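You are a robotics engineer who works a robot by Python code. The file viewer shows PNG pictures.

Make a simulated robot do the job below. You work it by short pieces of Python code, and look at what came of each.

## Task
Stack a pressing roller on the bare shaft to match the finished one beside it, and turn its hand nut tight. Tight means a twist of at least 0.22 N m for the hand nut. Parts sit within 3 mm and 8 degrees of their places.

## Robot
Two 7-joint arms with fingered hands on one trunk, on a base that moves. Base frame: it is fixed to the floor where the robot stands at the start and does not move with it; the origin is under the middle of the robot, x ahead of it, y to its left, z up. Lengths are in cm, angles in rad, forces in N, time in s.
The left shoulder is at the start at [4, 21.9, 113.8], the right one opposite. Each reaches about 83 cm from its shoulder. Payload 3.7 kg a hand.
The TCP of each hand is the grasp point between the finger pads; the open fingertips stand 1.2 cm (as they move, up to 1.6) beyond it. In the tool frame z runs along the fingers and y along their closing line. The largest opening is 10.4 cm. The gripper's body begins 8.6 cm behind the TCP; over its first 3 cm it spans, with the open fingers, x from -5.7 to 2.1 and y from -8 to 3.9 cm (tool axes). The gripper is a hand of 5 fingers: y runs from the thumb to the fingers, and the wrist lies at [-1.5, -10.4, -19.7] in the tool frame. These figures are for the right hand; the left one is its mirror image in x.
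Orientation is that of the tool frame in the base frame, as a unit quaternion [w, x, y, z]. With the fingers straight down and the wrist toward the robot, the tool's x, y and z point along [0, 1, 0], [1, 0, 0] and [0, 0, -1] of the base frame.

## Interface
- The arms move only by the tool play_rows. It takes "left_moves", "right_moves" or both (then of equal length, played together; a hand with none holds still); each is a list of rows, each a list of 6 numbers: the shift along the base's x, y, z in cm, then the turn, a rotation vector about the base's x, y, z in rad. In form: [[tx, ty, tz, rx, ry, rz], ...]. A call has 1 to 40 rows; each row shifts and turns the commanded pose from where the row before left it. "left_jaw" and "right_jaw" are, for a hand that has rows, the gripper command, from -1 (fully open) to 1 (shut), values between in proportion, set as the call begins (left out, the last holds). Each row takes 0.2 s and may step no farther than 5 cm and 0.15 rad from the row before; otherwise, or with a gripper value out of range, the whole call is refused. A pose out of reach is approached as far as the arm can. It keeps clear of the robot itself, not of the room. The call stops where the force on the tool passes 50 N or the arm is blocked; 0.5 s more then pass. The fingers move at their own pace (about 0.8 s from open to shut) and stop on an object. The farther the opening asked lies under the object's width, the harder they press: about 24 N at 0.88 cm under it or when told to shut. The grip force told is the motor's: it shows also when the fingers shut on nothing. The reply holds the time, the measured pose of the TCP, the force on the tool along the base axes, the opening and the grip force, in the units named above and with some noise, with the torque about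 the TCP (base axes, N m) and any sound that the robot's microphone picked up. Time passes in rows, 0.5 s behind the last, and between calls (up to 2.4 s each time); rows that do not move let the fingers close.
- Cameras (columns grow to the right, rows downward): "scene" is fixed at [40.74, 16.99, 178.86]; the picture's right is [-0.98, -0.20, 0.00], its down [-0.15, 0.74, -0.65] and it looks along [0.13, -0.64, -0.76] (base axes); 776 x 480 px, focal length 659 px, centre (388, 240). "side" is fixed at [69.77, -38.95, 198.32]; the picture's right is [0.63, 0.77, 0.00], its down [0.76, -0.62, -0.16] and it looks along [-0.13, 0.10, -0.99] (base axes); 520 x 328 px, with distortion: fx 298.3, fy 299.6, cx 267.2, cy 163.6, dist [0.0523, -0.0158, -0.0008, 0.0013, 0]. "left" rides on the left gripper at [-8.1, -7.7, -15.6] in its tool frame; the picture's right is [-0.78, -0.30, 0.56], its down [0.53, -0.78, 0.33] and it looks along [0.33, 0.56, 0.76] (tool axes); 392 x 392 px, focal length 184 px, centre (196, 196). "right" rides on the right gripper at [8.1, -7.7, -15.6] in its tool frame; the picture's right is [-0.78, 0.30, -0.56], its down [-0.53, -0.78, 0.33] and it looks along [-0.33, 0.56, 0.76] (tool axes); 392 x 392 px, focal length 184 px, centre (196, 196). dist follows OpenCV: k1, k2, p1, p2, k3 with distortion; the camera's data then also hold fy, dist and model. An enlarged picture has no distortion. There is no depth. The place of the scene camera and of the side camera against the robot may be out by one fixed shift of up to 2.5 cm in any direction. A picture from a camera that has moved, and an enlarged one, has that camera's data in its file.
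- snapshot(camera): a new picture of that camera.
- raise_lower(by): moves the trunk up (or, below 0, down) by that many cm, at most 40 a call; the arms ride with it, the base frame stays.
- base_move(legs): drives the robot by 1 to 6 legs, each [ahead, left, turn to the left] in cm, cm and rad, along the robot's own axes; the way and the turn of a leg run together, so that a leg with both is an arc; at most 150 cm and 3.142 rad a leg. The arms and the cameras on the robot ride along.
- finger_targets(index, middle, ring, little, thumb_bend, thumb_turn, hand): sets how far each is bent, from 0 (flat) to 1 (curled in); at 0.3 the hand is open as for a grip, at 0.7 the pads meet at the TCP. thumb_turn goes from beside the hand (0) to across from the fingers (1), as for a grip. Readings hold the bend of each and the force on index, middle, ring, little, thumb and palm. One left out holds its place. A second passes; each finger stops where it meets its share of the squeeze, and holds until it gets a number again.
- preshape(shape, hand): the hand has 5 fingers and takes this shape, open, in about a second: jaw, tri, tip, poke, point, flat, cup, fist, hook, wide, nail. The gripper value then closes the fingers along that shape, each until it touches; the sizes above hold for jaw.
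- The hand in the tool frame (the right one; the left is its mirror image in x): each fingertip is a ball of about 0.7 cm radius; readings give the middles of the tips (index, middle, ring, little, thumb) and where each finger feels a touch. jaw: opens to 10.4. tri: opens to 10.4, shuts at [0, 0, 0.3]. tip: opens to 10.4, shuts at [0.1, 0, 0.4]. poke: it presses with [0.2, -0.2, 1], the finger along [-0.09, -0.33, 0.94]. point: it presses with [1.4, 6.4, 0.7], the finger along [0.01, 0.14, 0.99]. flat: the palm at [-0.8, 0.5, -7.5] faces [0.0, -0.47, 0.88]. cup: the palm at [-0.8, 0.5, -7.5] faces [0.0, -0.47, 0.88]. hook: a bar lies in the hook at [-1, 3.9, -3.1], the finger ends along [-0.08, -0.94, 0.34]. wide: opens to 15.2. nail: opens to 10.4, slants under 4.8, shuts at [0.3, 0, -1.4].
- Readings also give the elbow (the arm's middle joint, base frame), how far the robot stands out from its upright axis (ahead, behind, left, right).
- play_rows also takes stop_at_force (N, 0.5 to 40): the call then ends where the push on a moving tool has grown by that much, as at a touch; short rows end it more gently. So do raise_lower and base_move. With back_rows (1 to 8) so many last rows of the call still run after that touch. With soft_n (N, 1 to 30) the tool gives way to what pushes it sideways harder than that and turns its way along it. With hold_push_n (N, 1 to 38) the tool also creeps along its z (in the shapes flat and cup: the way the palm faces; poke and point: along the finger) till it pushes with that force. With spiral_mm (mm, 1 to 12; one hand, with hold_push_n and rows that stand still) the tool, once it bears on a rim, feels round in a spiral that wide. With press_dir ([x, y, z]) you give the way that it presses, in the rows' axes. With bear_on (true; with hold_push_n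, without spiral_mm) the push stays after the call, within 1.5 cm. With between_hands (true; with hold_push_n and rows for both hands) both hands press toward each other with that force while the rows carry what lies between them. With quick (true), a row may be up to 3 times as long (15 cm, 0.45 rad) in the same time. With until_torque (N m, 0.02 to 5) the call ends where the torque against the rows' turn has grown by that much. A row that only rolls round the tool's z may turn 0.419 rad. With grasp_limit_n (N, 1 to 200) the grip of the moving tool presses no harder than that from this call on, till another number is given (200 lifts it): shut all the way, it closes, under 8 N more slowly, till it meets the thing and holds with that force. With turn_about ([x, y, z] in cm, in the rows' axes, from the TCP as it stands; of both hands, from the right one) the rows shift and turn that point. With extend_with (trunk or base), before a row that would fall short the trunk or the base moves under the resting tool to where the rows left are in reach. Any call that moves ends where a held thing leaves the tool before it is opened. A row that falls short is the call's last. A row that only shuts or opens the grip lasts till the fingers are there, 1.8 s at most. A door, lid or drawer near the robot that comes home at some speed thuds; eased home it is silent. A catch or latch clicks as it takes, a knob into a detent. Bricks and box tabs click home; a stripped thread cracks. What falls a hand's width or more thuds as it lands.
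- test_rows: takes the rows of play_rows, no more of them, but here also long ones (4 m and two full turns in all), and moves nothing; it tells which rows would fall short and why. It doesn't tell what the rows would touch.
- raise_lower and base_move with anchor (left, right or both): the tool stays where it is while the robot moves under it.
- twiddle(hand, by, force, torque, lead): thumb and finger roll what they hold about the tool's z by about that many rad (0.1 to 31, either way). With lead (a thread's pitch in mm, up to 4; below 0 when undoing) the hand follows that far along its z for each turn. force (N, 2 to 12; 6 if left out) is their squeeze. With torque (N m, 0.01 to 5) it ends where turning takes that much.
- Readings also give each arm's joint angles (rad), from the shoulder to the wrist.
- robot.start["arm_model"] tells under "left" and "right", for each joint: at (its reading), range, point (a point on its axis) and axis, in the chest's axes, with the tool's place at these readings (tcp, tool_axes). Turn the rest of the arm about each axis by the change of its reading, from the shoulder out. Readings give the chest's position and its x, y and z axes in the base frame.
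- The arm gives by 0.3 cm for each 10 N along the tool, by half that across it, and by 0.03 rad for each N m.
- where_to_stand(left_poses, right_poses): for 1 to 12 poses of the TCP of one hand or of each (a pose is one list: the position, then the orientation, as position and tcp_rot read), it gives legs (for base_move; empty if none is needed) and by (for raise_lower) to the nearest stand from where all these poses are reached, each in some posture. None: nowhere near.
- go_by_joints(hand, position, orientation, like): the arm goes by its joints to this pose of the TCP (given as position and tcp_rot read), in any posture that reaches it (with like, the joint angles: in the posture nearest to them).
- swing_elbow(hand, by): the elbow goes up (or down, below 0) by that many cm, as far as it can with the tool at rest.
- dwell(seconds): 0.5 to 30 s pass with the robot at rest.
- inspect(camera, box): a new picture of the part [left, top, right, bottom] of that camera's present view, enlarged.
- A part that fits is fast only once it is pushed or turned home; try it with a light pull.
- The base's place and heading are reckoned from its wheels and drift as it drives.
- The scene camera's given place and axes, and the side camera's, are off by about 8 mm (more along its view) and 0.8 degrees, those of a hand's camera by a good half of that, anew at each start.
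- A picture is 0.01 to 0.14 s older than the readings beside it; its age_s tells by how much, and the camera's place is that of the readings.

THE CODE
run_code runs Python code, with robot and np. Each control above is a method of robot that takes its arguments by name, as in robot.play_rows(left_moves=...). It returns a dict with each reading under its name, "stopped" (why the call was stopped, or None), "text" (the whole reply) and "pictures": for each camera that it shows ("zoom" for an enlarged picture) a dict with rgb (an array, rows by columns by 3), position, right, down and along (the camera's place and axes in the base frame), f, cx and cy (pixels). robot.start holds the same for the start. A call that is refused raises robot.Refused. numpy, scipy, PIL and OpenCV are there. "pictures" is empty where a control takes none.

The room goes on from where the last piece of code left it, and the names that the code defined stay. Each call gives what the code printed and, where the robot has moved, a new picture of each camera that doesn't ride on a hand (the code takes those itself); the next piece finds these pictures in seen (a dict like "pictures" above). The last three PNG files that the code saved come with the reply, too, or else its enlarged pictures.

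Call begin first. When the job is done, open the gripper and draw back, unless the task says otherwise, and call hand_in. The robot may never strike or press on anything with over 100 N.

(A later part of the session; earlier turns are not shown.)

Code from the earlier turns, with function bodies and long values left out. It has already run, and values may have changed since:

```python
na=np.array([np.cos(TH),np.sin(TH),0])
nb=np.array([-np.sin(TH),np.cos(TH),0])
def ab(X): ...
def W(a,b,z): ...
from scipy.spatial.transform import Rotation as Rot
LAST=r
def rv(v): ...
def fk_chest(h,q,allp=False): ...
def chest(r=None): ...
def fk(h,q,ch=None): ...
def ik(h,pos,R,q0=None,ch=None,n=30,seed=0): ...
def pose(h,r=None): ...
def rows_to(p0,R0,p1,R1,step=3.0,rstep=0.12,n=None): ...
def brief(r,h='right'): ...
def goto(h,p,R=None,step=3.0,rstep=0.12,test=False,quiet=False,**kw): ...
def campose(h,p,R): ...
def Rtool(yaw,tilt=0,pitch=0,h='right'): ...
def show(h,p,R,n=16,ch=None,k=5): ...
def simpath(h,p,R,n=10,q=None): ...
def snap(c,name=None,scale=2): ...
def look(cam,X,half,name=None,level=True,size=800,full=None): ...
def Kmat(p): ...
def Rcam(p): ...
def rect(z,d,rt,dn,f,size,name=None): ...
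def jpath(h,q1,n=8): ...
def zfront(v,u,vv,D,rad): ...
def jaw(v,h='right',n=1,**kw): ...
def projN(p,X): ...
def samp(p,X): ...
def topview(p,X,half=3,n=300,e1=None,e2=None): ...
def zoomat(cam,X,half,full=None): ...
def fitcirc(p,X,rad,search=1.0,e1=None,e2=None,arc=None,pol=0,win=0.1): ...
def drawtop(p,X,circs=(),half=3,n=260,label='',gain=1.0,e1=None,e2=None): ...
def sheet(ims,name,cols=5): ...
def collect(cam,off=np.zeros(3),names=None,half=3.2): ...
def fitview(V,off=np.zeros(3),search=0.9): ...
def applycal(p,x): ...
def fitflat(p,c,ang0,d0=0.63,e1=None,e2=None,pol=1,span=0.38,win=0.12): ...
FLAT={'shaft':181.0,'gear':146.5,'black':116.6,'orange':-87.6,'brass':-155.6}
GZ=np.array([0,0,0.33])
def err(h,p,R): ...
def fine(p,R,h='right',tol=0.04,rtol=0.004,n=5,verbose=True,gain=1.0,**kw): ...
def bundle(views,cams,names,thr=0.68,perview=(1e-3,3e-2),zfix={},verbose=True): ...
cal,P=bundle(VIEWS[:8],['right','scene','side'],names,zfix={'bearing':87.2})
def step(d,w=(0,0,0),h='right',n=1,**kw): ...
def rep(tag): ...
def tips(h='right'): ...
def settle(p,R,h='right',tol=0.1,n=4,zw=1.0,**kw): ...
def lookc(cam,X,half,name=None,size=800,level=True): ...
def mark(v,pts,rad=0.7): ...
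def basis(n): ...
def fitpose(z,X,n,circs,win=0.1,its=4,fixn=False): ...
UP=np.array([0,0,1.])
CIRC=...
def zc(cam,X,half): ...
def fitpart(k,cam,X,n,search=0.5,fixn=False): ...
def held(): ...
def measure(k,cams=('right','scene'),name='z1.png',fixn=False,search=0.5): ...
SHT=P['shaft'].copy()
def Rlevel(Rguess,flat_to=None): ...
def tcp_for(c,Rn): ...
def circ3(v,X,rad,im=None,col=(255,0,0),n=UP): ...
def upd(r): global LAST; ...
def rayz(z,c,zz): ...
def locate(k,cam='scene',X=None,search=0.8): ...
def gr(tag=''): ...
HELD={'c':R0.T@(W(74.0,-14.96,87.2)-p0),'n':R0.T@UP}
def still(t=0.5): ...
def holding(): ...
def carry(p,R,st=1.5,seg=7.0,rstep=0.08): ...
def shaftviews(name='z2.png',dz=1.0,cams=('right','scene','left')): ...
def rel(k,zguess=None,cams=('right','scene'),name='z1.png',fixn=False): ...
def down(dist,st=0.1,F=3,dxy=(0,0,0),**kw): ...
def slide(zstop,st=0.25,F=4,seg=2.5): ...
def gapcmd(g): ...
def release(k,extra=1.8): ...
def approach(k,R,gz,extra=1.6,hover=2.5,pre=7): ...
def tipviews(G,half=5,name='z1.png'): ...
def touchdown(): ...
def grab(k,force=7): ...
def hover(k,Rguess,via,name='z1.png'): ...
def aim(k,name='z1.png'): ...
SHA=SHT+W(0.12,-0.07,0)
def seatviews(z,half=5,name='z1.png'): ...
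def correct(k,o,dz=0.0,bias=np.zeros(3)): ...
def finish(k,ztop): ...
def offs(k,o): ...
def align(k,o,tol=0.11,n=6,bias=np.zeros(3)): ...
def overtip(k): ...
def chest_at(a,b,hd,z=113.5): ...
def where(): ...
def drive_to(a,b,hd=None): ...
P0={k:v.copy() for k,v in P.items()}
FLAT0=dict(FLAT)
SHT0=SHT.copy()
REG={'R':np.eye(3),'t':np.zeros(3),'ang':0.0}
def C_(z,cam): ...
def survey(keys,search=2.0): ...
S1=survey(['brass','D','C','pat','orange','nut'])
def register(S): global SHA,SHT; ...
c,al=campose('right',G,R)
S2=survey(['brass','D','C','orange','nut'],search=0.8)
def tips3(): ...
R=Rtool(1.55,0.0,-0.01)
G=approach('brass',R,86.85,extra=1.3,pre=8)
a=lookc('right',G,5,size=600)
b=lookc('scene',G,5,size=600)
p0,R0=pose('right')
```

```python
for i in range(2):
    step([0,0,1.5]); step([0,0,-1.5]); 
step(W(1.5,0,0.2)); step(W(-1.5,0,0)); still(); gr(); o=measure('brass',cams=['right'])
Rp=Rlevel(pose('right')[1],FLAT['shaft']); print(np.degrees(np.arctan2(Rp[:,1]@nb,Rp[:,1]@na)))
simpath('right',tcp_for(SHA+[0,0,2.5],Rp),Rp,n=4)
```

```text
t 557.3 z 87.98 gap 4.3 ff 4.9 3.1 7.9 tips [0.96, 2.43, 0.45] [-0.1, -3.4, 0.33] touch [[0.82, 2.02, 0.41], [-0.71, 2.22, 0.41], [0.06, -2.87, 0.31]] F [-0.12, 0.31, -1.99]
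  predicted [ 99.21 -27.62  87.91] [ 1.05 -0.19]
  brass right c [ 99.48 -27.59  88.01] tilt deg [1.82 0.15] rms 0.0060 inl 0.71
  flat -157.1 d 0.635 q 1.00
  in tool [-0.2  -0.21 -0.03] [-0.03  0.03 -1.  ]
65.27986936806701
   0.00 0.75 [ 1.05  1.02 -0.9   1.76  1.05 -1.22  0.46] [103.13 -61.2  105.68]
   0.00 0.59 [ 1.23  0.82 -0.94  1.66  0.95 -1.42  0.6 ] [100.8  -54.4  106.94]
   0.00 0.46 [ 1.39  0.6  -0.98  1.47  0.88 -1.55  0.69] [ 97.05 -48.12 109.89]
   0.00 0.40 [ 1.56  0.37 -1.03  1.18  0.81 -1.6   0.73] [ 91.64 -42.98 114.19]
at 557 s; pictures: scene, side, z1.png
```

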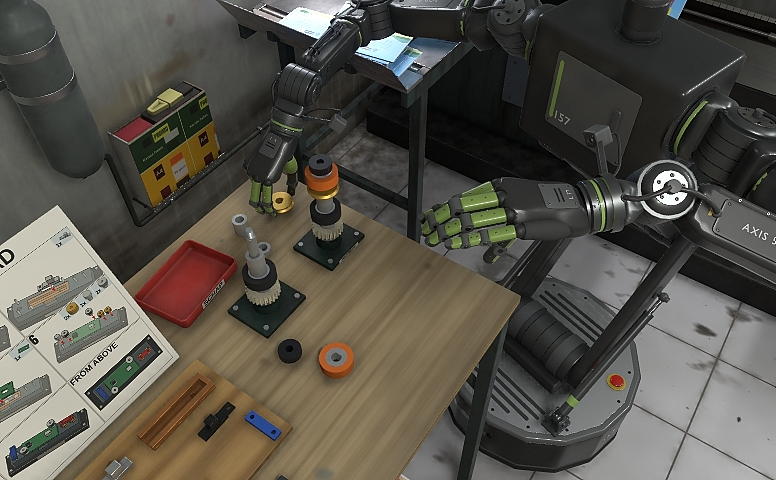

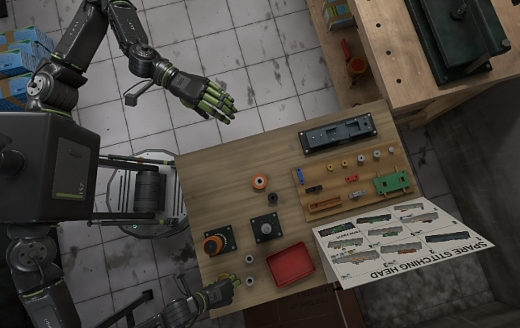

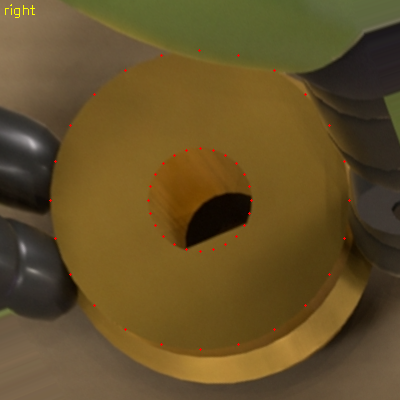

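```python
def smooth(p,R,vmax=1.0,check=True):
    p0,R0=pose('right'); d=np.array(p)-p0; w=Rot.from_matrix(R@R0.T).as_rotvec()
    n=int(np.clip(np.ceil(max(np.linalg.norm(d)*1.57/vmax,np.linalg.norm(w)*1.57/0.06)),4,40))
    s=np.diff((1-np.cos(np.linspace(0,np.pi,n+1)))/2)
    r=upd(robot.play_rows(right_moves=[[float(x) for x in np.r_[d,w]*f] for f in s])); gr()
    if check and (r['stopped'] or not holding()): raise RuntimeError('grip lost or stopped')
p0,R0=pose('right')
smooth(p0+[0,0,8],R0); still(); o=measure('brass',cams=['right'])
smooth(W(97,-18,105),R0); still(); o=measure('brass',cams=['right'])
Rp=Rlevel(R0,FLAT['shaft'])
smooth(W(94,-12,109),Rp); still(); o=measure('brass',cams=['right']); brief(LAST)
```

```text
t 560.2 z 96.28 gap 4.3 ff 4.8 3.0 7.9 tips [0.96, 2.43, 0.45] [-0.1, -3.4, 0.33] touch [[0.76, 2.13, 0.39], [-0.7, 2.12, 0.34], [0.01, -2.87, 0.29]] F [0.2, 0.4, -1.4]
  predicted [ 99.29 -27.67  96.31] [1.69 0.24]
  brass right c [ 99.35 -27.54  96.03] tilt deg [1.91 0.1 ] rms 0.0067 inl 0.55
  flat -156.3 d 0.570 q 0.62
  in tool [-0.26 -0.08  0.25] [-0.04  0.02 -1.  ]
 t 565.1 z 104.86 gap 4.3 ff 4.5 3.0 7.8 tips [0.96, 2.43, 0.45] [0.0, -3.33, 0.35] touch [[0.9, 2.09, 0.4], [-0.81, 2.15, 0.26], [0.11, -2.91, 0.3]] F [-1.2, 0.4, -1.7]
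  predicted [ 97.38 -17.88 104.64] [2.02 0.12]
  brass right c [ 97.13 -17.99 104.7 ] tilt deg [ 1.1  -0.42] rms 0.0060 inl 0.58
  flat -157.2 d 0.636 q 0.82
  in tool [-0.01 -0.19  0.18] [-0.02  0.01 -1.  ]
 t 568.8 z 108.99 gap 4.26 ff 4.3 3.6 7.6 tips [0.96, 2.43, 0.45] [-0.05, -3.38, 0.21] touch [[0.83, 2.1, 0.41], [-0.68, 2.17, 0.35], [-0.01, -2.87, 0.32]] F [0.8, 0.3, -1.9]
  predicted [ 93.88 -12.29 108.8 ] [0.15 0.12]
  brass right c [ 93.58 -12.52 108.7 ] tilt deg [ 2.1 -8.7] rms 0.0093 inl 0.32
  flat 196.0 d 0.590 q 0.55
  in tool [ 0.18 -0.53  0.27] [-0.12 -0.11 -0.99]
right t 569.3 ab [ 93.95 -12.11 108.98] F [1.1, 0.6, -1.9] T [0.03, 0.05, 0.01] gap 4.26 grip 7.9 ff [4.3, 3.8, 0.0, 0.0, 7.7, 0.1] q [1.548, 0.571, -0.972, 1.251, 0.904, -1.604, 0.604] elb [ 96.5  -47.16 113.97] stopped None
    left_mean force : [-0.31, -0.31, -0.06]
    right_mean force : [-0.09, -0.09, -2.05]
    right_touch : [[0.91, 2.03, 0.4], [-0.73, 2.16, 0.21], None, None, [-0.02, -2.95, 0.35]]
at 569 s; pictures: scene, side, z1.png
```

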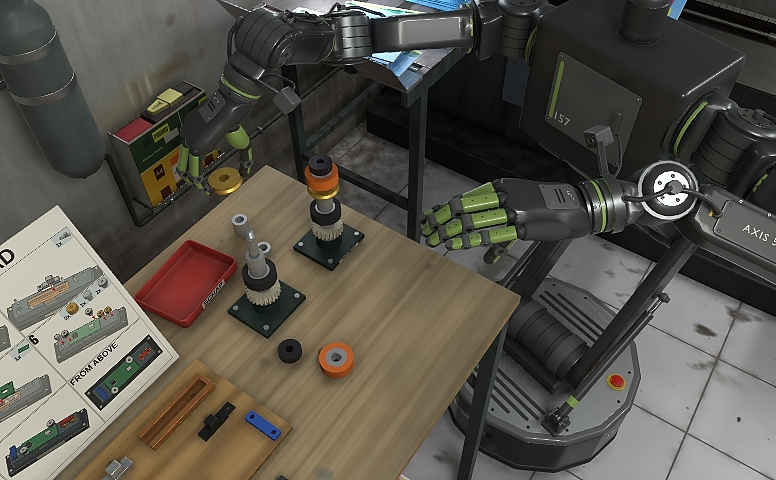

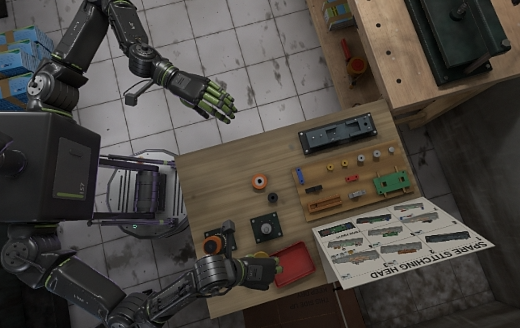

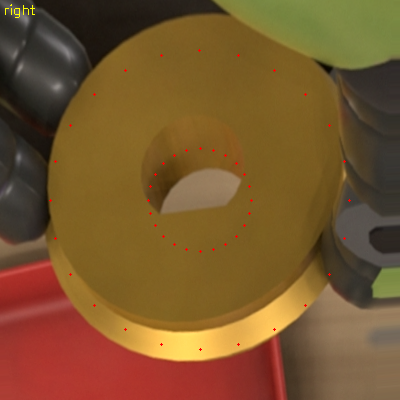

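```python
CIRC['brass']=[(2.392,0,0),(0.828,0,0),(2.7,-0.6,0)]
p0,R0=pose('right')
HELD['c']=np.array([-0.03,-0.22,0.12]); n=np.array([-0.025,0.02,-1]); HELD['n']=n/np.linalg.norm(n)
a=np.radians(FLAT['shaft']); HELD['f']=R0.T@(np.cos(a)*na+np.sin(a)*nb)
o=measure('brass',search=0.3); o=measure('brass',search=0)
```

```text
predicted [ 93.89 -12.32 108.86] [0.52 0.34]
  brass right c [ 93.98 -12.42 108.85] tilt deg [0.97 0.63] rms 0.0061 inl 0.62
  flat 179.5 d 0.575 q 0.75
  brass scene c [ 93.68 -12.35 108.98] tilt deg [0.93 0.58] rms 0.0055 inl 0.64
  in tool [-0.15 -0.28  0.13] [-0.03  0.03 -1.  ]
  predicted [ 93.98 -12.42 108.85] [0.97 0.63]
  brass right c [ 93.99 -12.42 108.84] tilt deg [0.9  0.61] rms 0.0063 inl 0.65
  flat 180.6 d 0.583 q 0.97
  brass scene c [ 93.69 -12.36 108.98] tilt deg [0.91 0.57] rms 0.0052 inl 0.64
  in tool [-0.15 -0.27  0.14] [-0.03  0.03 -1.  ]
at 569 s; pictures: z1.png
```

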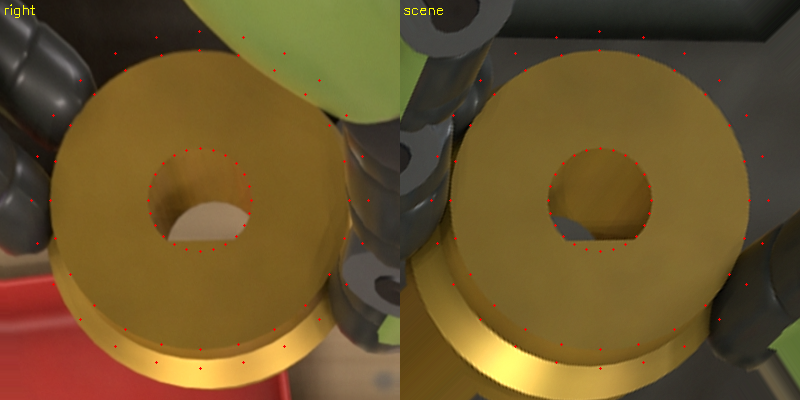

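```python
d_=list(fitflat.__defaults__); d_[3]=0; fitflat.__defaults__=tuple(d_); print(fitflat.__defaults__)
d_=list(measure.__defaults__); d_[3]=0.3; measure.__defaults__=tuple(d_)
# the shaft's tip as the hand camera sees it from here
z=zc('right',SHT,2.5); t,rr,rms,inl=fitcirc(z,SHT,0.49,search=0.4,win=0.05); print('tip',ab(t),rr,inl,'model',ab(SHT))
sheet([drawtop(z,t,[(t,rr)],half=1.5,n=400,gain=1.4)],'z3.png',1)
o=measure('brass',cams=['right'],search=0,name=None)
Rp=Rlevel(pose('right')[1],FLAT['shaft'])
c=SHA+[0,0,1.2+0.8]
smooth(tcp_for(c,Rp)+[0,0,0.9],Rp)
smooth(tcp_for(c,Rp),Rp); still()
o=aim('brass')
shaftviews(cams=('right','scene'))
```

```text
(0.63, None, None, 0, 0.38, 0.12)
tip [ 86.27  -8.57 105.59] 0.4994904553657118 0.875 model [ 86.06  -8.58 105.59]
  predicted [ 93.99 -12.42 108.84] [0.9  0.61]
  brass right c [ 93.98 -12.42 108.85] tilt deg [0.92 0.64] rms 0.0060 inl 0.62
  flat -178.9 d 0.646 q 1.00
  in tool [-0.15 -0.27  0.13] [-0.03  0.03 -1.  ]
 t 572.5 z 108.68 gap 4.23 ff 4.6 4.2 8.0 tips [0.92, 2.64, 0.42] [-0.05, -3.38, 0.21] touch [[0.79, 2.05, 0.42], [-0.65, 2.15, 0.37], [0.01, -2.91, 0.35]] F [0.4, 0.1, -1.1]
 t 573.8 z 107.61 gap 4.23 ff 4.6 4.2 8.0 tips [0.92, 2.64, 0.42] [-0.05, -3.38, 0.21] touch [[0.81, 2.04, 0.43], [-0.62, 2.25, 0.39], [-0.02, -2.88, 0.33]] F [0.2, 0.1, -0.6]
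  predicted [ 86.33  -8.7  107.46] [-0.1   0.37]
  brass right c [ 86.14  -8.46 107.56] tilt deg [-0.3   0.92] rms 0.0065 inl 0.60
  flat 178.0 d 0.642 q 1.00
  brass scene c [ 86.09  -8.67 107.51] tilt deg [-0.46  1.1 ] rms 0.0058 inl 0.66
  in tool [ 0.12 -0.14  0.02] [-0.02  0.03 -1.  ]
shaft minus part: by hand cam [-0.08 -0.12 -1.98]  by scene [ 0.01  0.06 -1.98]
at 574 s; pictures: scene, side, z3.png, z1.png, z2.png
```

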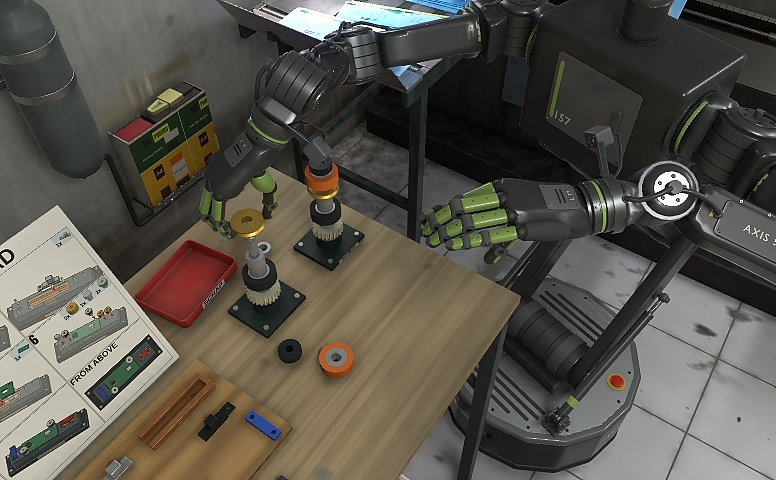

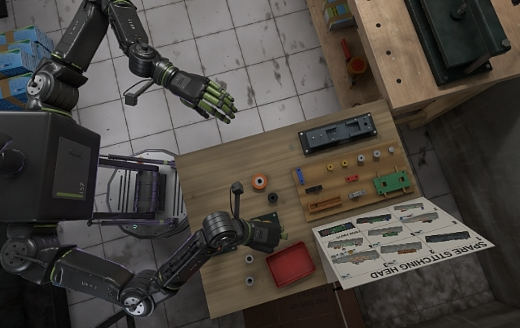

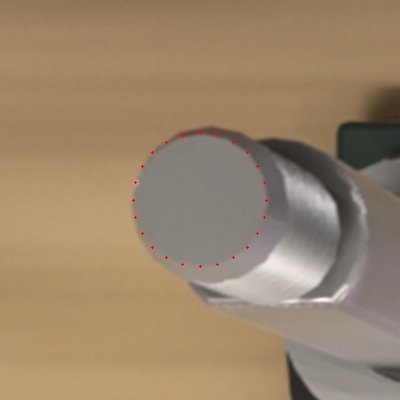

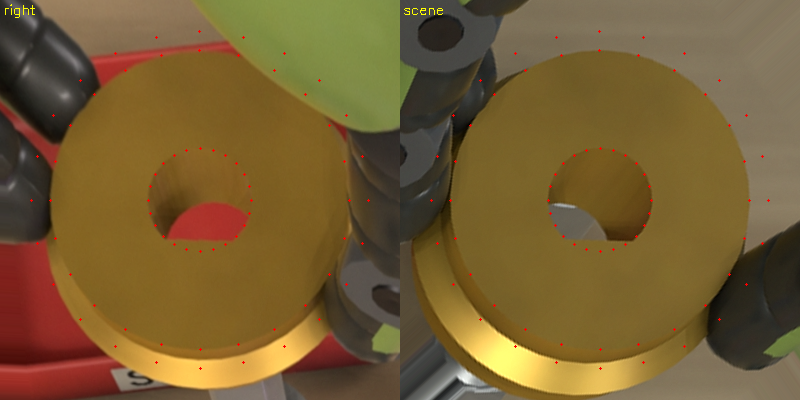

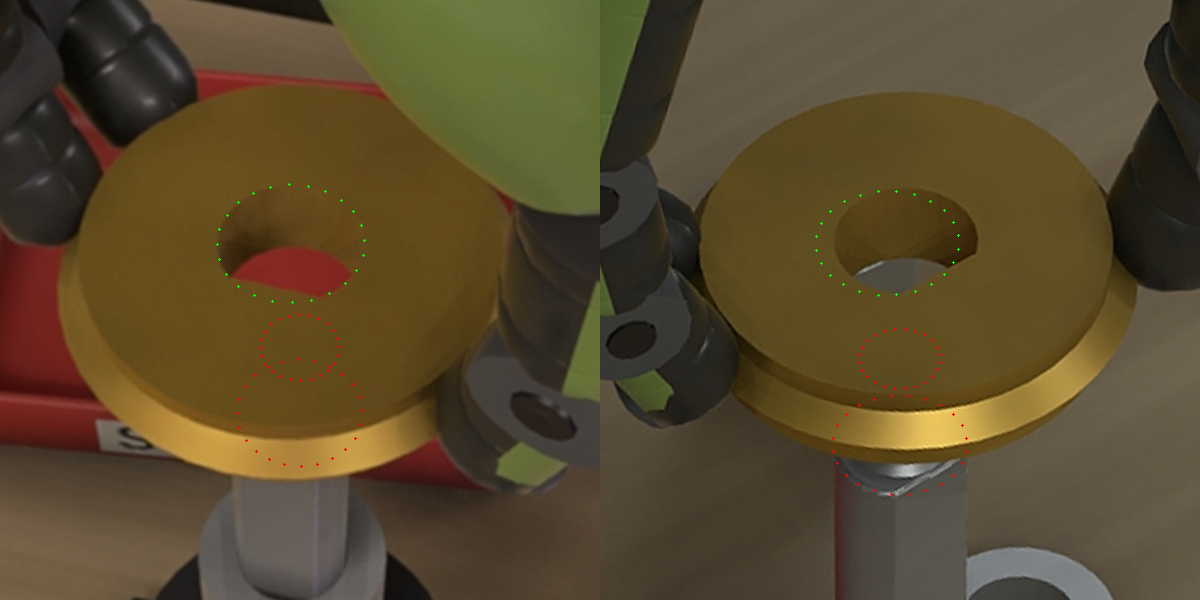

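```python
SHA=W(86.2,-8.5,105.59)
o=align('brass',o,bias=W(-0.02,0,0))
ok,o=overtip('brass')
x=rel('brass')
```

```text
>> offset [0.01 0.03 0.  ] tilt 0.96
  predicted [ 86.02  -8.44 107.57] [0.02 0.02]
  brass right c [ 86.11  -8.4  107.49] tilt deg [0.06 0.  ] rms 0.0062 inl 0.62
  flat 179.4 d 0.646 q 1.00
  brass scene c [ 85.97  -8.58 107.58] tilt deg [-0.11 -0.  ] rms 0.0058 inl 0.68
  in tool [ 0.05 -0.07  0.1 ] [-0.02  0.03 -1.  ]
shaft minus part: by hand cam [ 0.09 -0.1  -1.9 ]  by scene [ 0.03  0.05 -1.91]
 >> offset [ 0.04 -0.02  0.  ] tilt 0.06
 t 578.4 z 105.93 gap 4.23 ff 4.5 4.2 8.0 tips [0.92, 2.64, 0.42] [-0.05, -3.38, 0.21] touch [[0.74, 2.09, 0.39], [-0.67, 2.15, 0.4], [-0.01, -2.98, 0.31]] F [-0.8, 0.2, -1.5]
 t 578.9 z 105.93 gap 4.21 ff 4.5 4.1 7.9 tips [0.92, 2.64, 0.42] [-0.05, -3.38, 0.21] touch [[0.73, 2.12, 0.32], [-0.71, 2.21, 0.3], [0.02, -2.88, 0.23]] F [0.02, -0.32, -1.63]
  predicted [ 86.18  -8.32 105.82] [0.06 0.  ]
  brass right c [ 86.27  -8.45 105.83] tilt deg [-0.13 -0.02] rms 0.0053 inl 0.62
  flat 178.4 d 0.640 q 0.80
  brass scene c [ 86.15  -8.59 105.69] tilt deg [-0.19  0.09] rms 0.0052 inl 0.68
  in tool [-0.08 -0.16  0.1 ] [-0.02  0.03 -1.  ]
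shaft minus part: by hand cam [-0.07 -0.05 -0.24]  by scene [ 0.02 -0.07 -0.24]
  brass right c [ 86.27  -8.45 105.84] tilt deg [-0.11 -0.03] rms 0.0056 inl 0.61
  flat 178.7 d 0.640 q 0.82
   tip r 0.498 inl 0.97 offset if dz=-0.25: [ 0.02 -0.06 -0.25]
  brass scene c [ 86.15  -8.58 105.7 ] tilt deg [-0.2   0.08] rms 0.0053 inl 0.68
   tip r 0.494 inl 0.96 offset if dz=-0.25: [ 0.03 -0.07 -0.25]
  tip minus bore centre [ 0.01 -0.06 -0.23] res [ 0. -0. -0.  0.  0.]
at 579 s; pictures: scene, side, z1.png
```

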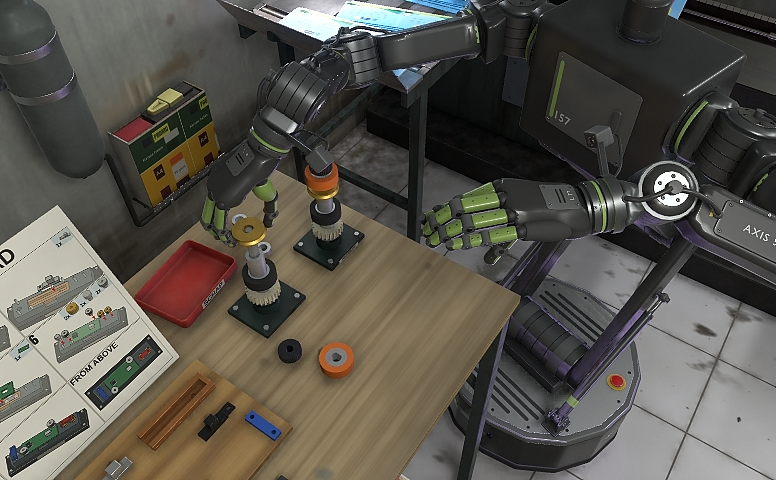

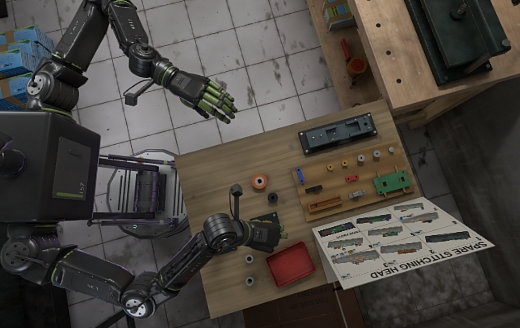

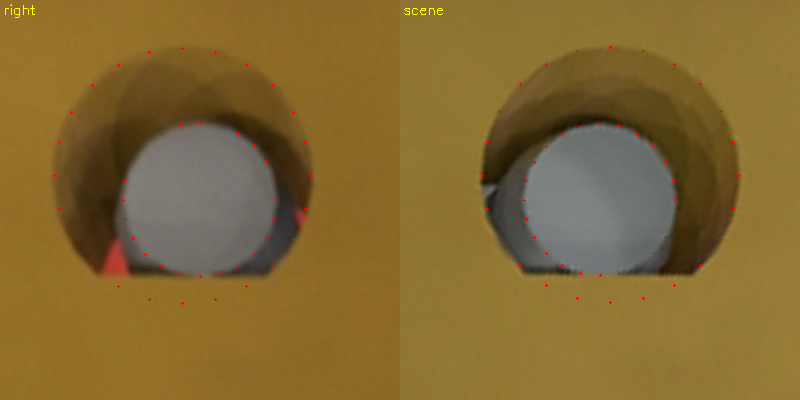

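```python
def seatviews(z,half=5,name='z1.png',cams=('right','scene')):
    X=SHT.copy(); X[2]=z; sheet([lookc(c,X,half,size=600)['rgb'] for c in cams],name,len(cams))
r=down(0.2,dxy=W(0.0,-0.05,0))
finish('brass',101.0); brief(LAST)
seatviews(held()[0][2])
```

```text
t 579.7 z 105.71 gap 4.27 ff 4.3 3.8 7.6 tips [0.82, 2.52, 0.44] [-0.04, -3.53, 0.27] touch [[0.83, 2.11, 0.38], [-0.62, 2.16, 0.3], [0.04, -2.88, 0.27]] F [-0.4, -0.2, -1.6]
 t 582.5 z 104.45 gap 4.18 ff 4.3 3.8 7.9 tips [0.93, 2.46, 0.51] [-0.13, -3.38, 0.28] touch [[0.88, 2.05, 0.38], [-0.73, 2.22, 0.34], [0.03, -2.96, 0.34]] F [0.3, -0.2, -2.3]
 t 585.4 z 101.76 gap 4.25 ff 5.8 3.4 7.9 tips [0.86, 2.62, 0.43] [0.02, -3.48, 0.35] touch [[0.75, 2.09, 0.39], [-0.7, 2.24, 0.33], [0.08, -2.89, 0.26]] F [1.5, 0.1, -1.0]
end t 585.9 z 101.77 gap 4.25 ff 5.7 3.5 7.5 tips [0.86, 2.62, 0.43] [0.02, -3.48, 0.35] touch [[0.7, 2.11, 0.36], [-0.73, 2.17, 0.32], [0.07, -3.0, 0.29]] F [1.42, -0.2, -1.39]
top at [ 86.32  -8.54 101.67] palm [5.7, 3.5, 0.0, 0.0, 7.5, 0.0]
!! stopped in row 7 (right hand): the force on the tool changed by as much as was asked; the commanded pose now lies on the row's line, as far along as the tool got {}
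 t 587.9 z 101.17 gap 4.19 ff 5.1 3.7 7.6 tips [0.85, 2.6, 0.49] [-0.27, -3.39, 0.28] touch [[0.93, 2.12, 0.39], [-0.7, 2.16, 0.4], [-0.1, -2.68, 0.28]] F [1.3, 0.3, -1.2]
 t 588.4 z 101.14 gap 4.24 ff 5.2 3.6 7.6 tips [0.85, 2.6, 0.49] [-0.09, -3.38, 0.27] touch [[0.89, 2.02, 0.47], [-0.77, 2.2, 0.33], [0.0, -2.81, 0.22]] F [1.57, 0.33, -1.49]
top [ 86.27  -8.63 101.04] expected 101.0
right t 588.4 ab [ 86.26  -8.45 101.14] F [1.6, 1.2, -0.4] T [0.02, -0.03, -0.01] gap 4.24 grip 7.8 ff [5.2, 3.6, 0.0, 0.1, 7.6, 0.1] q [1.447, 0.445, -1.098, 1.288, 0.796, -1.501, 0.829] elb [ 93.41 -44.36 110.89] stopped None
    left_mean force : [-0.12, 0.14, -0.09]
    right_mean force : [1.57, 0.33, -1.49]
    right_touch : [[0.89, 2.02, 0.47], [-0.77, 2.2, 0.33], None, None, [0.0, -2.81, 0.22]]
at 588 s; pictures: scene, side, z1.png
```

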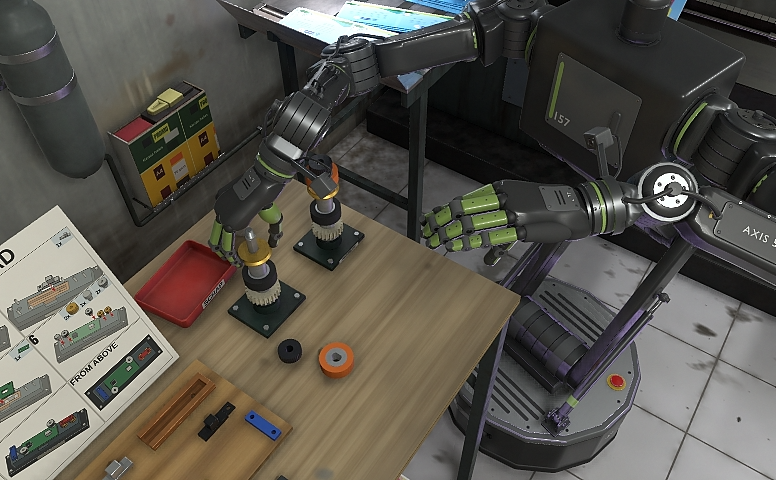

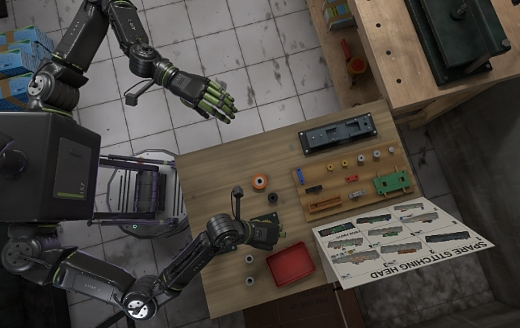

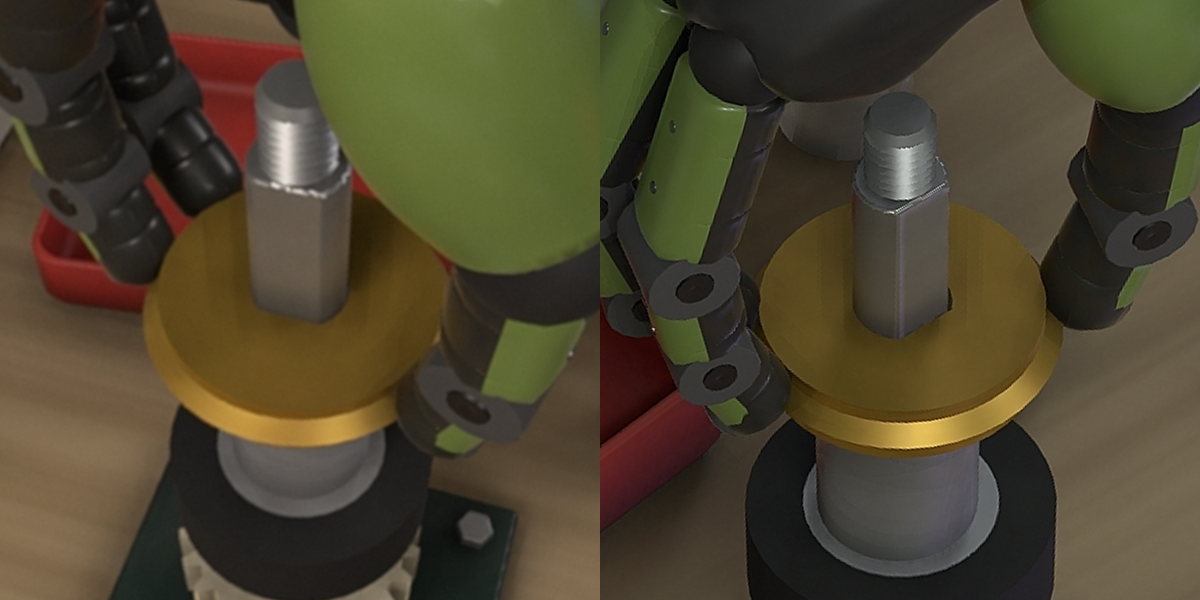

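```python
jaw(gapcmd(7.4),n=3); gr('open')
step([0,0,9],n=7); 
upd(robot.preshape(shape='tip',hand='right'))
R=Rtool(2.05,0.22,0.0)
G=P['D'].copy(); G[2]=86.9
c,al=campose('right',G,R); print('camera at',ab(c),'pattern',ab(P['pat']),np.linalg.norm((c-P['pat'])[:2]))
t=goto('right',G-R@GZ+[0,0,22],R,test=True)
goto('right',G-R@GZ+[0,0,22],R,step=2,right_jaw=gapcmd(4.4))
t=goto('right',G-R@GZ,R,test=True); simpath('right',G-R@GZ,R,n=3)
goto('right',G-R@GZ+[0,0,8],R,step=1.5); still()
```

```text
open t 590.1 z 101.06 gap 7.53 ff 0.1 0.1 0.0 tips [0.88, 4.41, 0.46] [0.02, -4.54, 0.29] touch [] F [0.26, 0.09, -0.18]
camera at [ 94.16 -26.2  103.89] pattern [ 85.94 -25.58 106.27] 8.24677364065235
every row is in reach
right fingertips at the last pose, as now bent (base frame): [[79.0, -48.6, 109.2], [81.3, -54.8, 113.3], [83.1, -55.0, 114.1], [84.4, -55.0, 114.6], [79.7, -60.4, 109.1]]
right t 594.8 ab [ 94.79 -17.5  109.52] F [-0.1, -0.4, -0.4] T [-0.01, 0.06, -0.03] gap 4.47 grip 0.1 ff [0.0, 0.0, 0.0, 0.0, 0.0, 0.0] q [1.503, 0.628, -0.73, 0.92, 1.518, -1.684, -0.422] elb [ 97.81 -48.58 113.69] stopped None
    right joints allow a turn about the tool's z of : [2.443, -0.349]
every row is in reach
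right fingertips at the last pose, as now bent (base frame): [[79.2, -51.4, 86.6], [81.4, -54.5, 91.4], [83.1, -54.7, 91.8], [84.4, -54.8, 92.3], [79.6, -57.3, 86.7]]
   0.00 0.44 [ 1.33  0.67 -0.72  1.02  1.52 -1.57 -0.45] [ 98.66 -50.27 109.16]
   0.00 0.56 [ 1.17  0.69 -0.72  1.05  1.52 -1.45 -0.51] [ 98.62 -51.55 105.5 ]
   0.00 0.68 [ 1.05  0.67 -0.73  1.01  1.51 -1.33 -0.6 ] [ 97.83 -52.19 102.44]
right t 597.3 ab [ 94.6  -17.08  95.36] F [0.7, -0.8, 0.2] T [0.03, 0.02, 0.0] gap 4.47 grip 0.1 ff [0.0, 0.1, 0.0, 0.1, 0.0, 0.0] q [1.192, 0.667, -0.705, 1.037, 1.491, -1.48, -0.499] elb [ 98.42 -50.86 106.03] stopped None
    right joints allow a turn about the tool's z of : [2.618, -0.524]
at 598 s; pictures: scene, side
```

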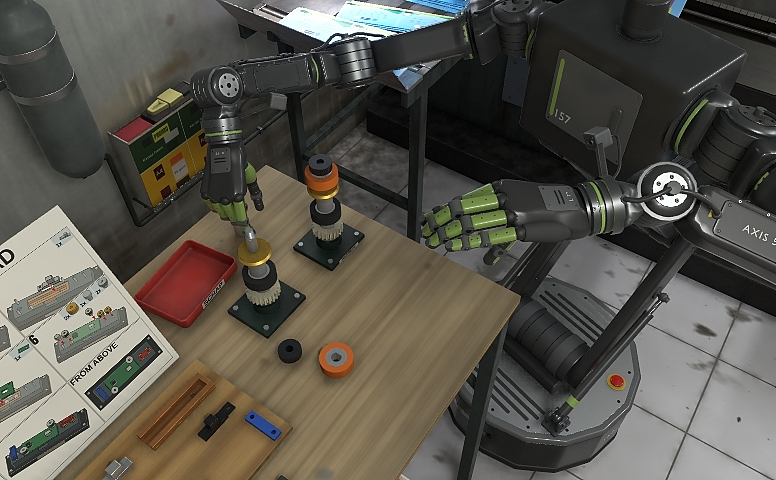

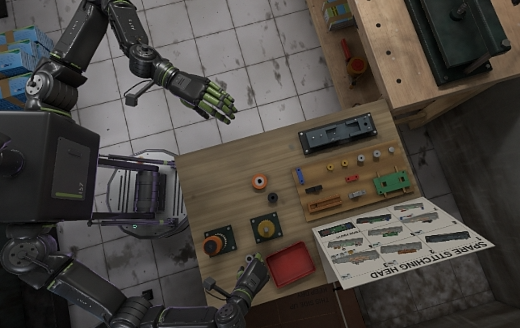

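```python
G=approach('D',R,86.9,extra=1.6,pre=6)
r=upd(robot.play_rows(right_moves=[[0]*6]*6,hold_push_n=2,press_dir=[0,0,-1])); gr('down'); print([ab(t) for t in tips()]); brief(LAST)
a=lookc('right',G,6,size=600); b=lookc('scene',G+[0,0,8],14,size=600); c=lookc('side',G+W(0,-4,8),14,size=600)
sheet([mark(a,tips()),mark(b,tips()),c['rgb']],'z1.png',3)
```

```text
err [0.08, -0.05, -0.06] [-0.0001, 0.0035, 0.0029]
  D right c [ 94.7  -17.25  87.11] tilt deg [-0.  0.] rms 0.0028 inl 0.94
located [ 94.7  -17.29  87.2 ] was [ 94.6  -17.3   87.21]
   err [0.07, 0.05, 0.01] [-0.0001, 0.0035, 0.0029]
down t 605.6 z 87.14 gap 4.38 ff 0.1 0.0 3.4 tips [-0.05, 2.85, 0.44] [0.05, -3.09, 0.32] touch [[-0.59, -3.26, 1.23]] F [0.09, 0.09, 0.95]
[array([ 93.38, -14.64,  86.7 ]), array([ 96.04, -19.95,  86.84])]
right t 605.6 ab [ 94.72 -17.15  87.14] F [-0.2, -0.2, 3.4] T [-0.13, -0.01, 0.02] gap 4.38 grip 0.2 ff [0.1, 0.0, 0.0, 0.0, 3.4, 0.0] q [1.042, 0.661, -0.712, 1.012, 1.491, -1.335, -0.604] elb [ 97.74 -52.31 102.51] stopped None
    left_mean force : [0.04, -0.41, -0.13]
    right_mean force : [0.09, 0.09, 0.95]
    right_touch : [None, None, None, None, [-0.59, -3.26, 1.23]]
    right joints allow a turn about the tool's z of : [2.618, -0.524]
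at 606 s; pictures: scene, side, z1.png
```

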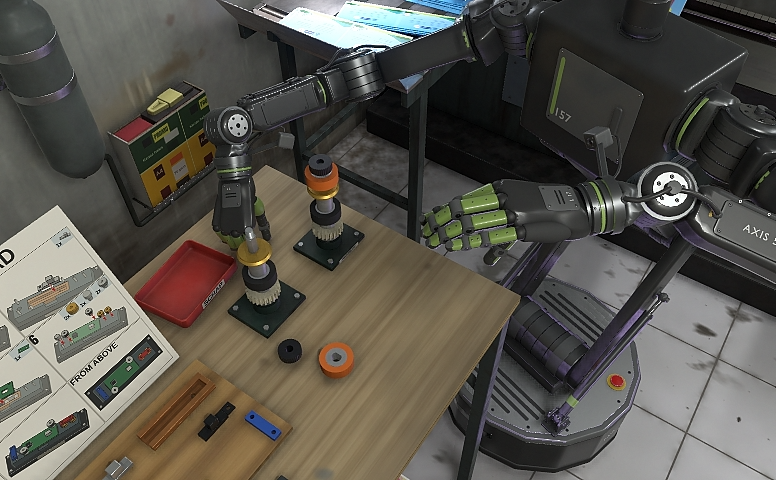

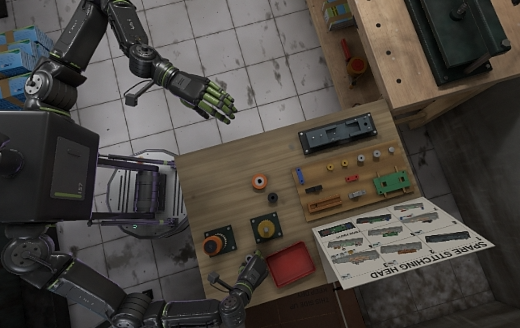

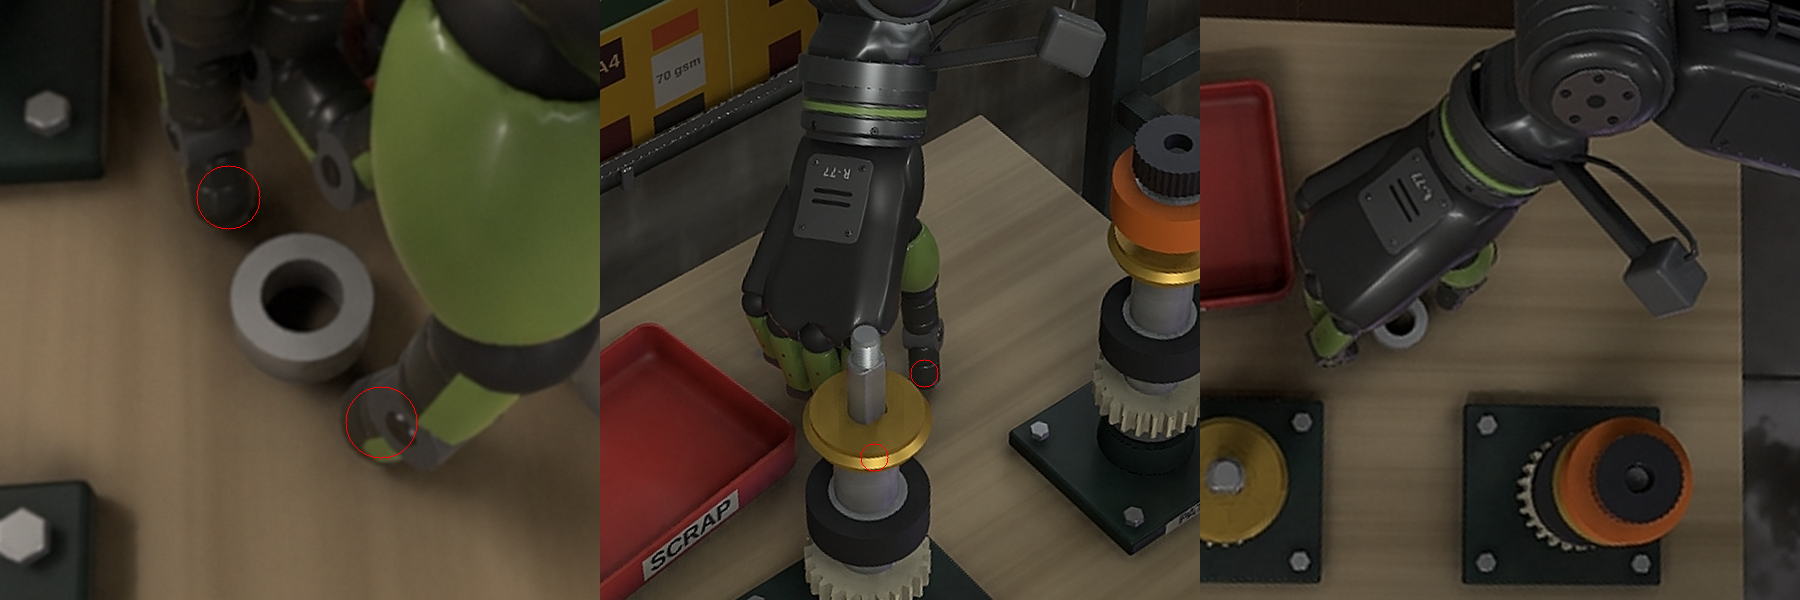

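```python
def grab(k,force=7,cams=('right','scene')):
    jaw(1,n=2,grasp_limit_n=force); gr('shut'); still()
    p0,R0=pose('right'); HELD.clear(); HELD.update({'c':R0.T@(P[k]-p0),'n':R0.T@UP})
    if k in FLAT: a=np.radians(FLAT[k]); HELD['f']=R0.T@(np.cos(a)*na+np.sin(a)*nb)
    measure(k,cams=['right'],name=None,search=0.5)
    step([0,0,0.8],n=4); gr('lift'); still(1.5); gr('hold')
    return measure(k,cams=cams)
o=grab('D',force=6,cams=['right'])
step([0,0,1.2]); step([0,0,-1.2]); still(2); gr(); o=measure('D',cams=['right'])
```

```text
shut t 607.7 z 87.18 gap 2.29 ff 5.6 0.0 7.9 tips [0.01, 1.71, 0.37] [0.05, -2.01, 0.3] touch [[0.17, 1.33, 0.44], [-0.25, -1.76, 0.56]] F [0.04, -1.14, 3.5]
  predicted [ 94.7  -17.29  87.2 ] [0. 0.]
  D right c [ 94.66 -17.41  87.3 ] tilt deg [-0.16  0.74] rms 0.0026 inl 0.86
  in tool [ 0.07 -0.07 -0.11] [ 0.21  0.01 -0.98]
lift t 609.3 z 87.79 gap 2.34 ff 3.2 0.0 3.2 tips [0.02, 1.83, 0.36] [0.16, -2.09, 0.31] touch [[0.12, 1.23, 0.38], [-0.05, -1.52, 0.29]] F [0.3, 0.5, -0.2]
hold t 610.8 z 87.78 gap 2.34 ff 3.2 0.0 3.3 tips [0.02, 1.83, 0.36] [0.16, -2.09, 0.31] touch [[0.15, 1.28, 0.37], [-0.04, -1.57, 0.32]] F [0.11, -0.17, 0.1]
  predicted [ 94.84 -17.31  87.9 ] [-0.16  0.74]
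  D right c [ 94.62 -17.17  87.77] tilt deg [-0.44  1.62] rms 0.0027 inl 0.85
  in tool [0.16 0.15 0.05] [ 0.21  0.03 -0.98]
 t 614.1 z 87.70 gap 2.1 ff 2.5 0.0 2.5 tips [0.02, 1.83, 0.36] [-0.04, -2.13, 0.41] touch [[0.15, 1.23, 0.36], [-0.07, -1.48, 0.32]] F [0.17, -0.06, 0.19]
  predicted [ 94.51 -17.16  87.69] [-0.44  1.62]
  D right c [ 94.54 -17.21  87.63] tilt deg [ 0.33 -0.01] rms 0.0028 inl 0.86
  in tool [0.15 0.09 0.11] [ 0.21 -0.   -0.98]
at 614 s; pictures: scene, side, z1.png
```

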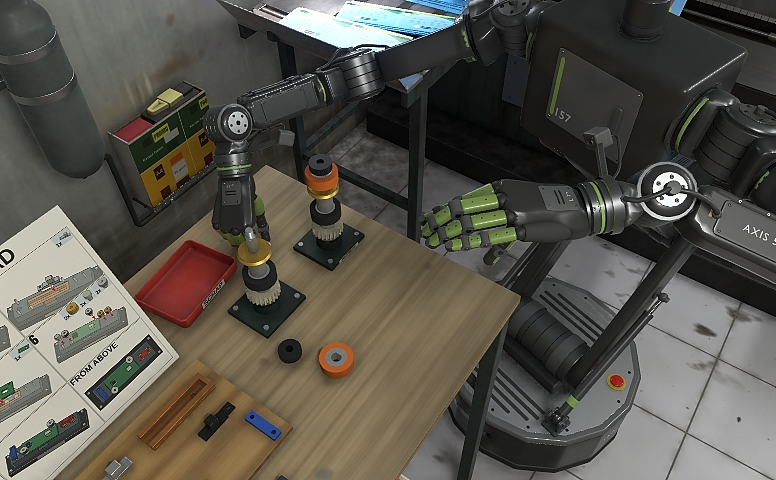

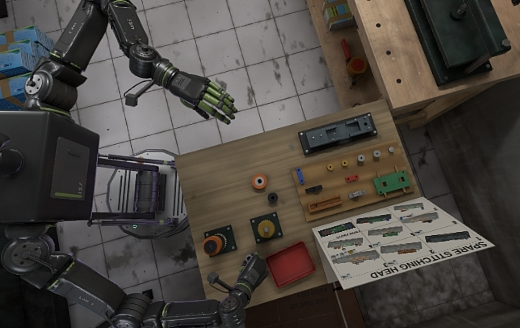

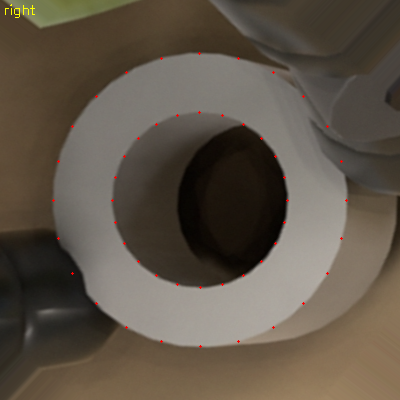

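```python
def incam(o):
    c,n,z=o['right']; v=Rcam(z)@(c-z['position']); R0=pose('right')[1]
    print('  IN CAM (tool axes)',np.round(R0.T@(c-z['position']),3).tolist(),np.round(v,3).tolist())
incam(o)
for i in range(2):
    still(3); gr(); o=measure('D',cams=['right']); incam(o)
step([0,0,1.2]); step([0,0,-1.2]); step(W(0,1,0)); step(W(0,-1,0)); still(1); gr(); o=measure('D',cams=['right']); incam(o); print(LAST['right_gripper_force'])
```

```text
IN CAM (tool axes) [-8.232, 7.558, 16.076] [-0.389, 3.938, 19.174]
 t 617.1 z 87.70 gap 2.1 ff 2.7 0.0 2.8 tips [0.02, 1.83, 0.36] [-0.01, -2.13, 0.29] touch [[0.03, 1.29, 0.36], [-0.08, -1.51, 0.23]] F [-0.13, -0.03, -0.03]
  predicted [ 94.54 -17.21  87.63] [ 0.33 -0.01]
  D right c [ 94.56 -17.2   87.62] tilt deg [ 0.23 -0.03] rms 0.0028 inl 0.87
  in tool [0.12 0.1  0.11] [ 0.21 -0.   -0.98]
  IN CAM (tool axes) [-8.246, 7.564, 16.072] [-0.373, 3.938, 19.18]
 t 620.1 z 87.70 gap 2.1 ff 2.8 0.1 2.7 tips [0.02, 1.83, 0.36] [-0.01, -2.13, 0.29] touch [[0.07, 1.26, 0.4], [-0.14, -1.5, 0.31]] F [-0.02, 0.02, -0.22]
  predicted [ 94.56 -17.2   87.62] [ 0.23 -0.03]
  D right c [ 94.56 -17.2   87.61] tilt deg [ 0.24 -0.06] rms 0.0028 inl 0.88
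  in tool [0.12 0.1  0.12] [ 0.21 -0.   -0.98]
  IN CAM (tool axes) [-8.247, 7.565, 16.074] [-0.373, 3.938, 19.182]
 t 623.8 z 88.02 gap 2.1 ff 2.7 0.0 2.8 tips [0.02, 1.83, 0.36] [-0.01, -2.13, 0.29] touch [[0.06, 1.28, 0.32], [-0.06, -1.49, 0.25]] F [0.04, 0.07, 0.07]
  predicted [ 94.4  -17.21  87.93] [ 0.24 -0.06]
  D right c [ 94.51 -17.32  87.79] tilt deg [0.26 0.02] rms 0.0027 inl 0.84
  in tool [ 0.05 -0.05  0.25] [ 0.21 -0.   -0.98]
  IN CAM (tool axes) [-8.257, 7.548, 16.074] [-0.372, 3.938, 19.18]
2.5
at 624 s; pictures: scene, side, z1.png
```

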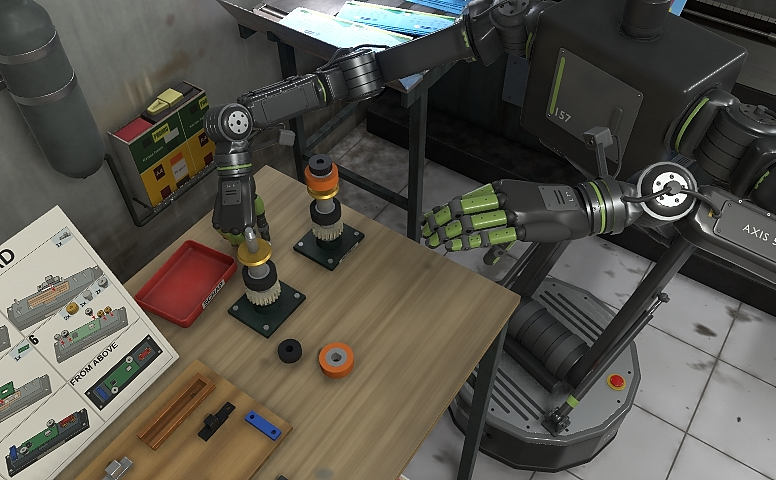

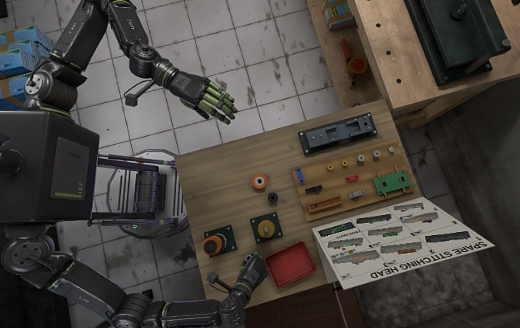

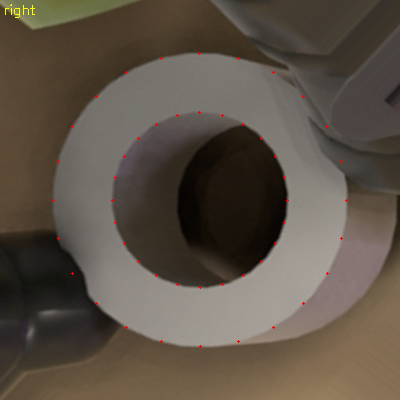

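```python
HELD['c']=np.array([0.1,0.04,0.14])
p0,R0=pose('right')
smooth(p0+[0,0,10],R0); smooth(W(94.3,-16.5,109),R0)
Rp=Rlevel(Rtool(1.2,0.22))
c=SHA+[0,0,1.2+0.8]
smooth(tcp_for(c,Rp)+[0,0,1.2],Rp); smooth(tcp_for(c,Rp),Rp); still()
o=aim('D'); incam(o)
o=align('D',o)
shaftviews(cams=('right','scene'))
```

```text
t 627.1 z 97.80 gap 2.13 ff 3.1 0.0 3.0 tips [0.02, 1.83, 0.36] [-0.01, -2.13, 0.29] touch [[0.12, 1.25, 0.44], [-0.11, -1.57, 0.3]] F [0.2, 0.7, 0.1]
 t 630.9 z 109.08 gap 2.13 ff 3.1 0.0 2.9 tips [0.02, 1.83, 0.36] [-0.01, -2.13, 0.29] touch [[0.13, 1.29, 0.38], [-0.09, -1.48, 0.33]] F [0.7, -1.3, 0.4]
 t 636.0 z 108.90 gap 2.38 ff 3.2 0.0 3.1 tips [0.02, 1.83, 0.36] [-0.01, -2.13, 0.29] touch [[0.18, 1.28, 0.43], [-0.11, -1.39, 0.28]] F [-0.6, -0.5, 0.2]
 t 637.1 z 107.60 gap 2.45 ff 3.1 0.0 3.1 tips [0.02, 1.83, 0.36] [-0.06, -2.15, 0.2] touch [[0.12, 1.25, 0.33], [-0.07, -1.39, 0.25]] F [0.1, -0.3, 0.2]
  predicted [ 86.33  -8.4  107.48] [-0.23 -0.45]
  D right c [ 86.36  -8.41 107.72] tilt deg [0.69 1.63] rms 0.0042 inl 0.66
  D scene c [ 86.03  -8.38 107.89] tilt deg [0.82 1.47] rms 0.0050 inl 0.73
  in tool [ 0.13  0.04 -0.1 ] [ 0.21  0.04 -0.98]
shaft minus part: by hand cam [-0.16 -0.09 -2.13]  by scene [-0.09 -0.1  -2.14]
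  IN CAM (tool axes) [-8.275, 7.539, 16.032] [-0.329, 3.896, 19.159]
 >> offset [-0.11 -0.07  0.  ] tilt 1.77
  predicted [ 86.43  -8.55 107.91] [0.15 0.47]
  D right c [ 86.23  -8.6  107.61] tilt deg [0.14 0.43] rms 0.0036 inl 0.63
  D scene c [ 85.99  -8.55 107.83] tilt deg [0.14 0.12] rms 0.0051 inl 0.83
  in tool [ 0.22 -0.09  0.22] [ 0.21  0.04 -0.98]
shaft minus part: by hand cam [-0.03  0.1  -2.02]  by scene [-0.09  0.1  -2.02]
 >> offset [-0.06  0.11  0.  ] tilt 0.45
  predicted [ 86.16  -8.47 107.5 ] [0.14 0.43]
  D right c [ 86.25  -8.38 107.7 ] tilt deg [0.18 0.39] rms 0.0040 inl 0.65
  D scene c [ 85.94  -8.4  107.85] tilt deg [0.16 0.14] rms 0.0050 inl 0.84
  in tool [0.22 0.03 0.02] [ 0.21  0.04 -0.98]
shaft minus part: by hand cam [-0.05 -0.12 -2.11]  by scene [ 0.01 -0.09 -2.11]
 >> offset [-0.02 -0.1   0.  ] tilt 0.43
at 640 s; pictures: scene, side, z1.png, z2.png
```

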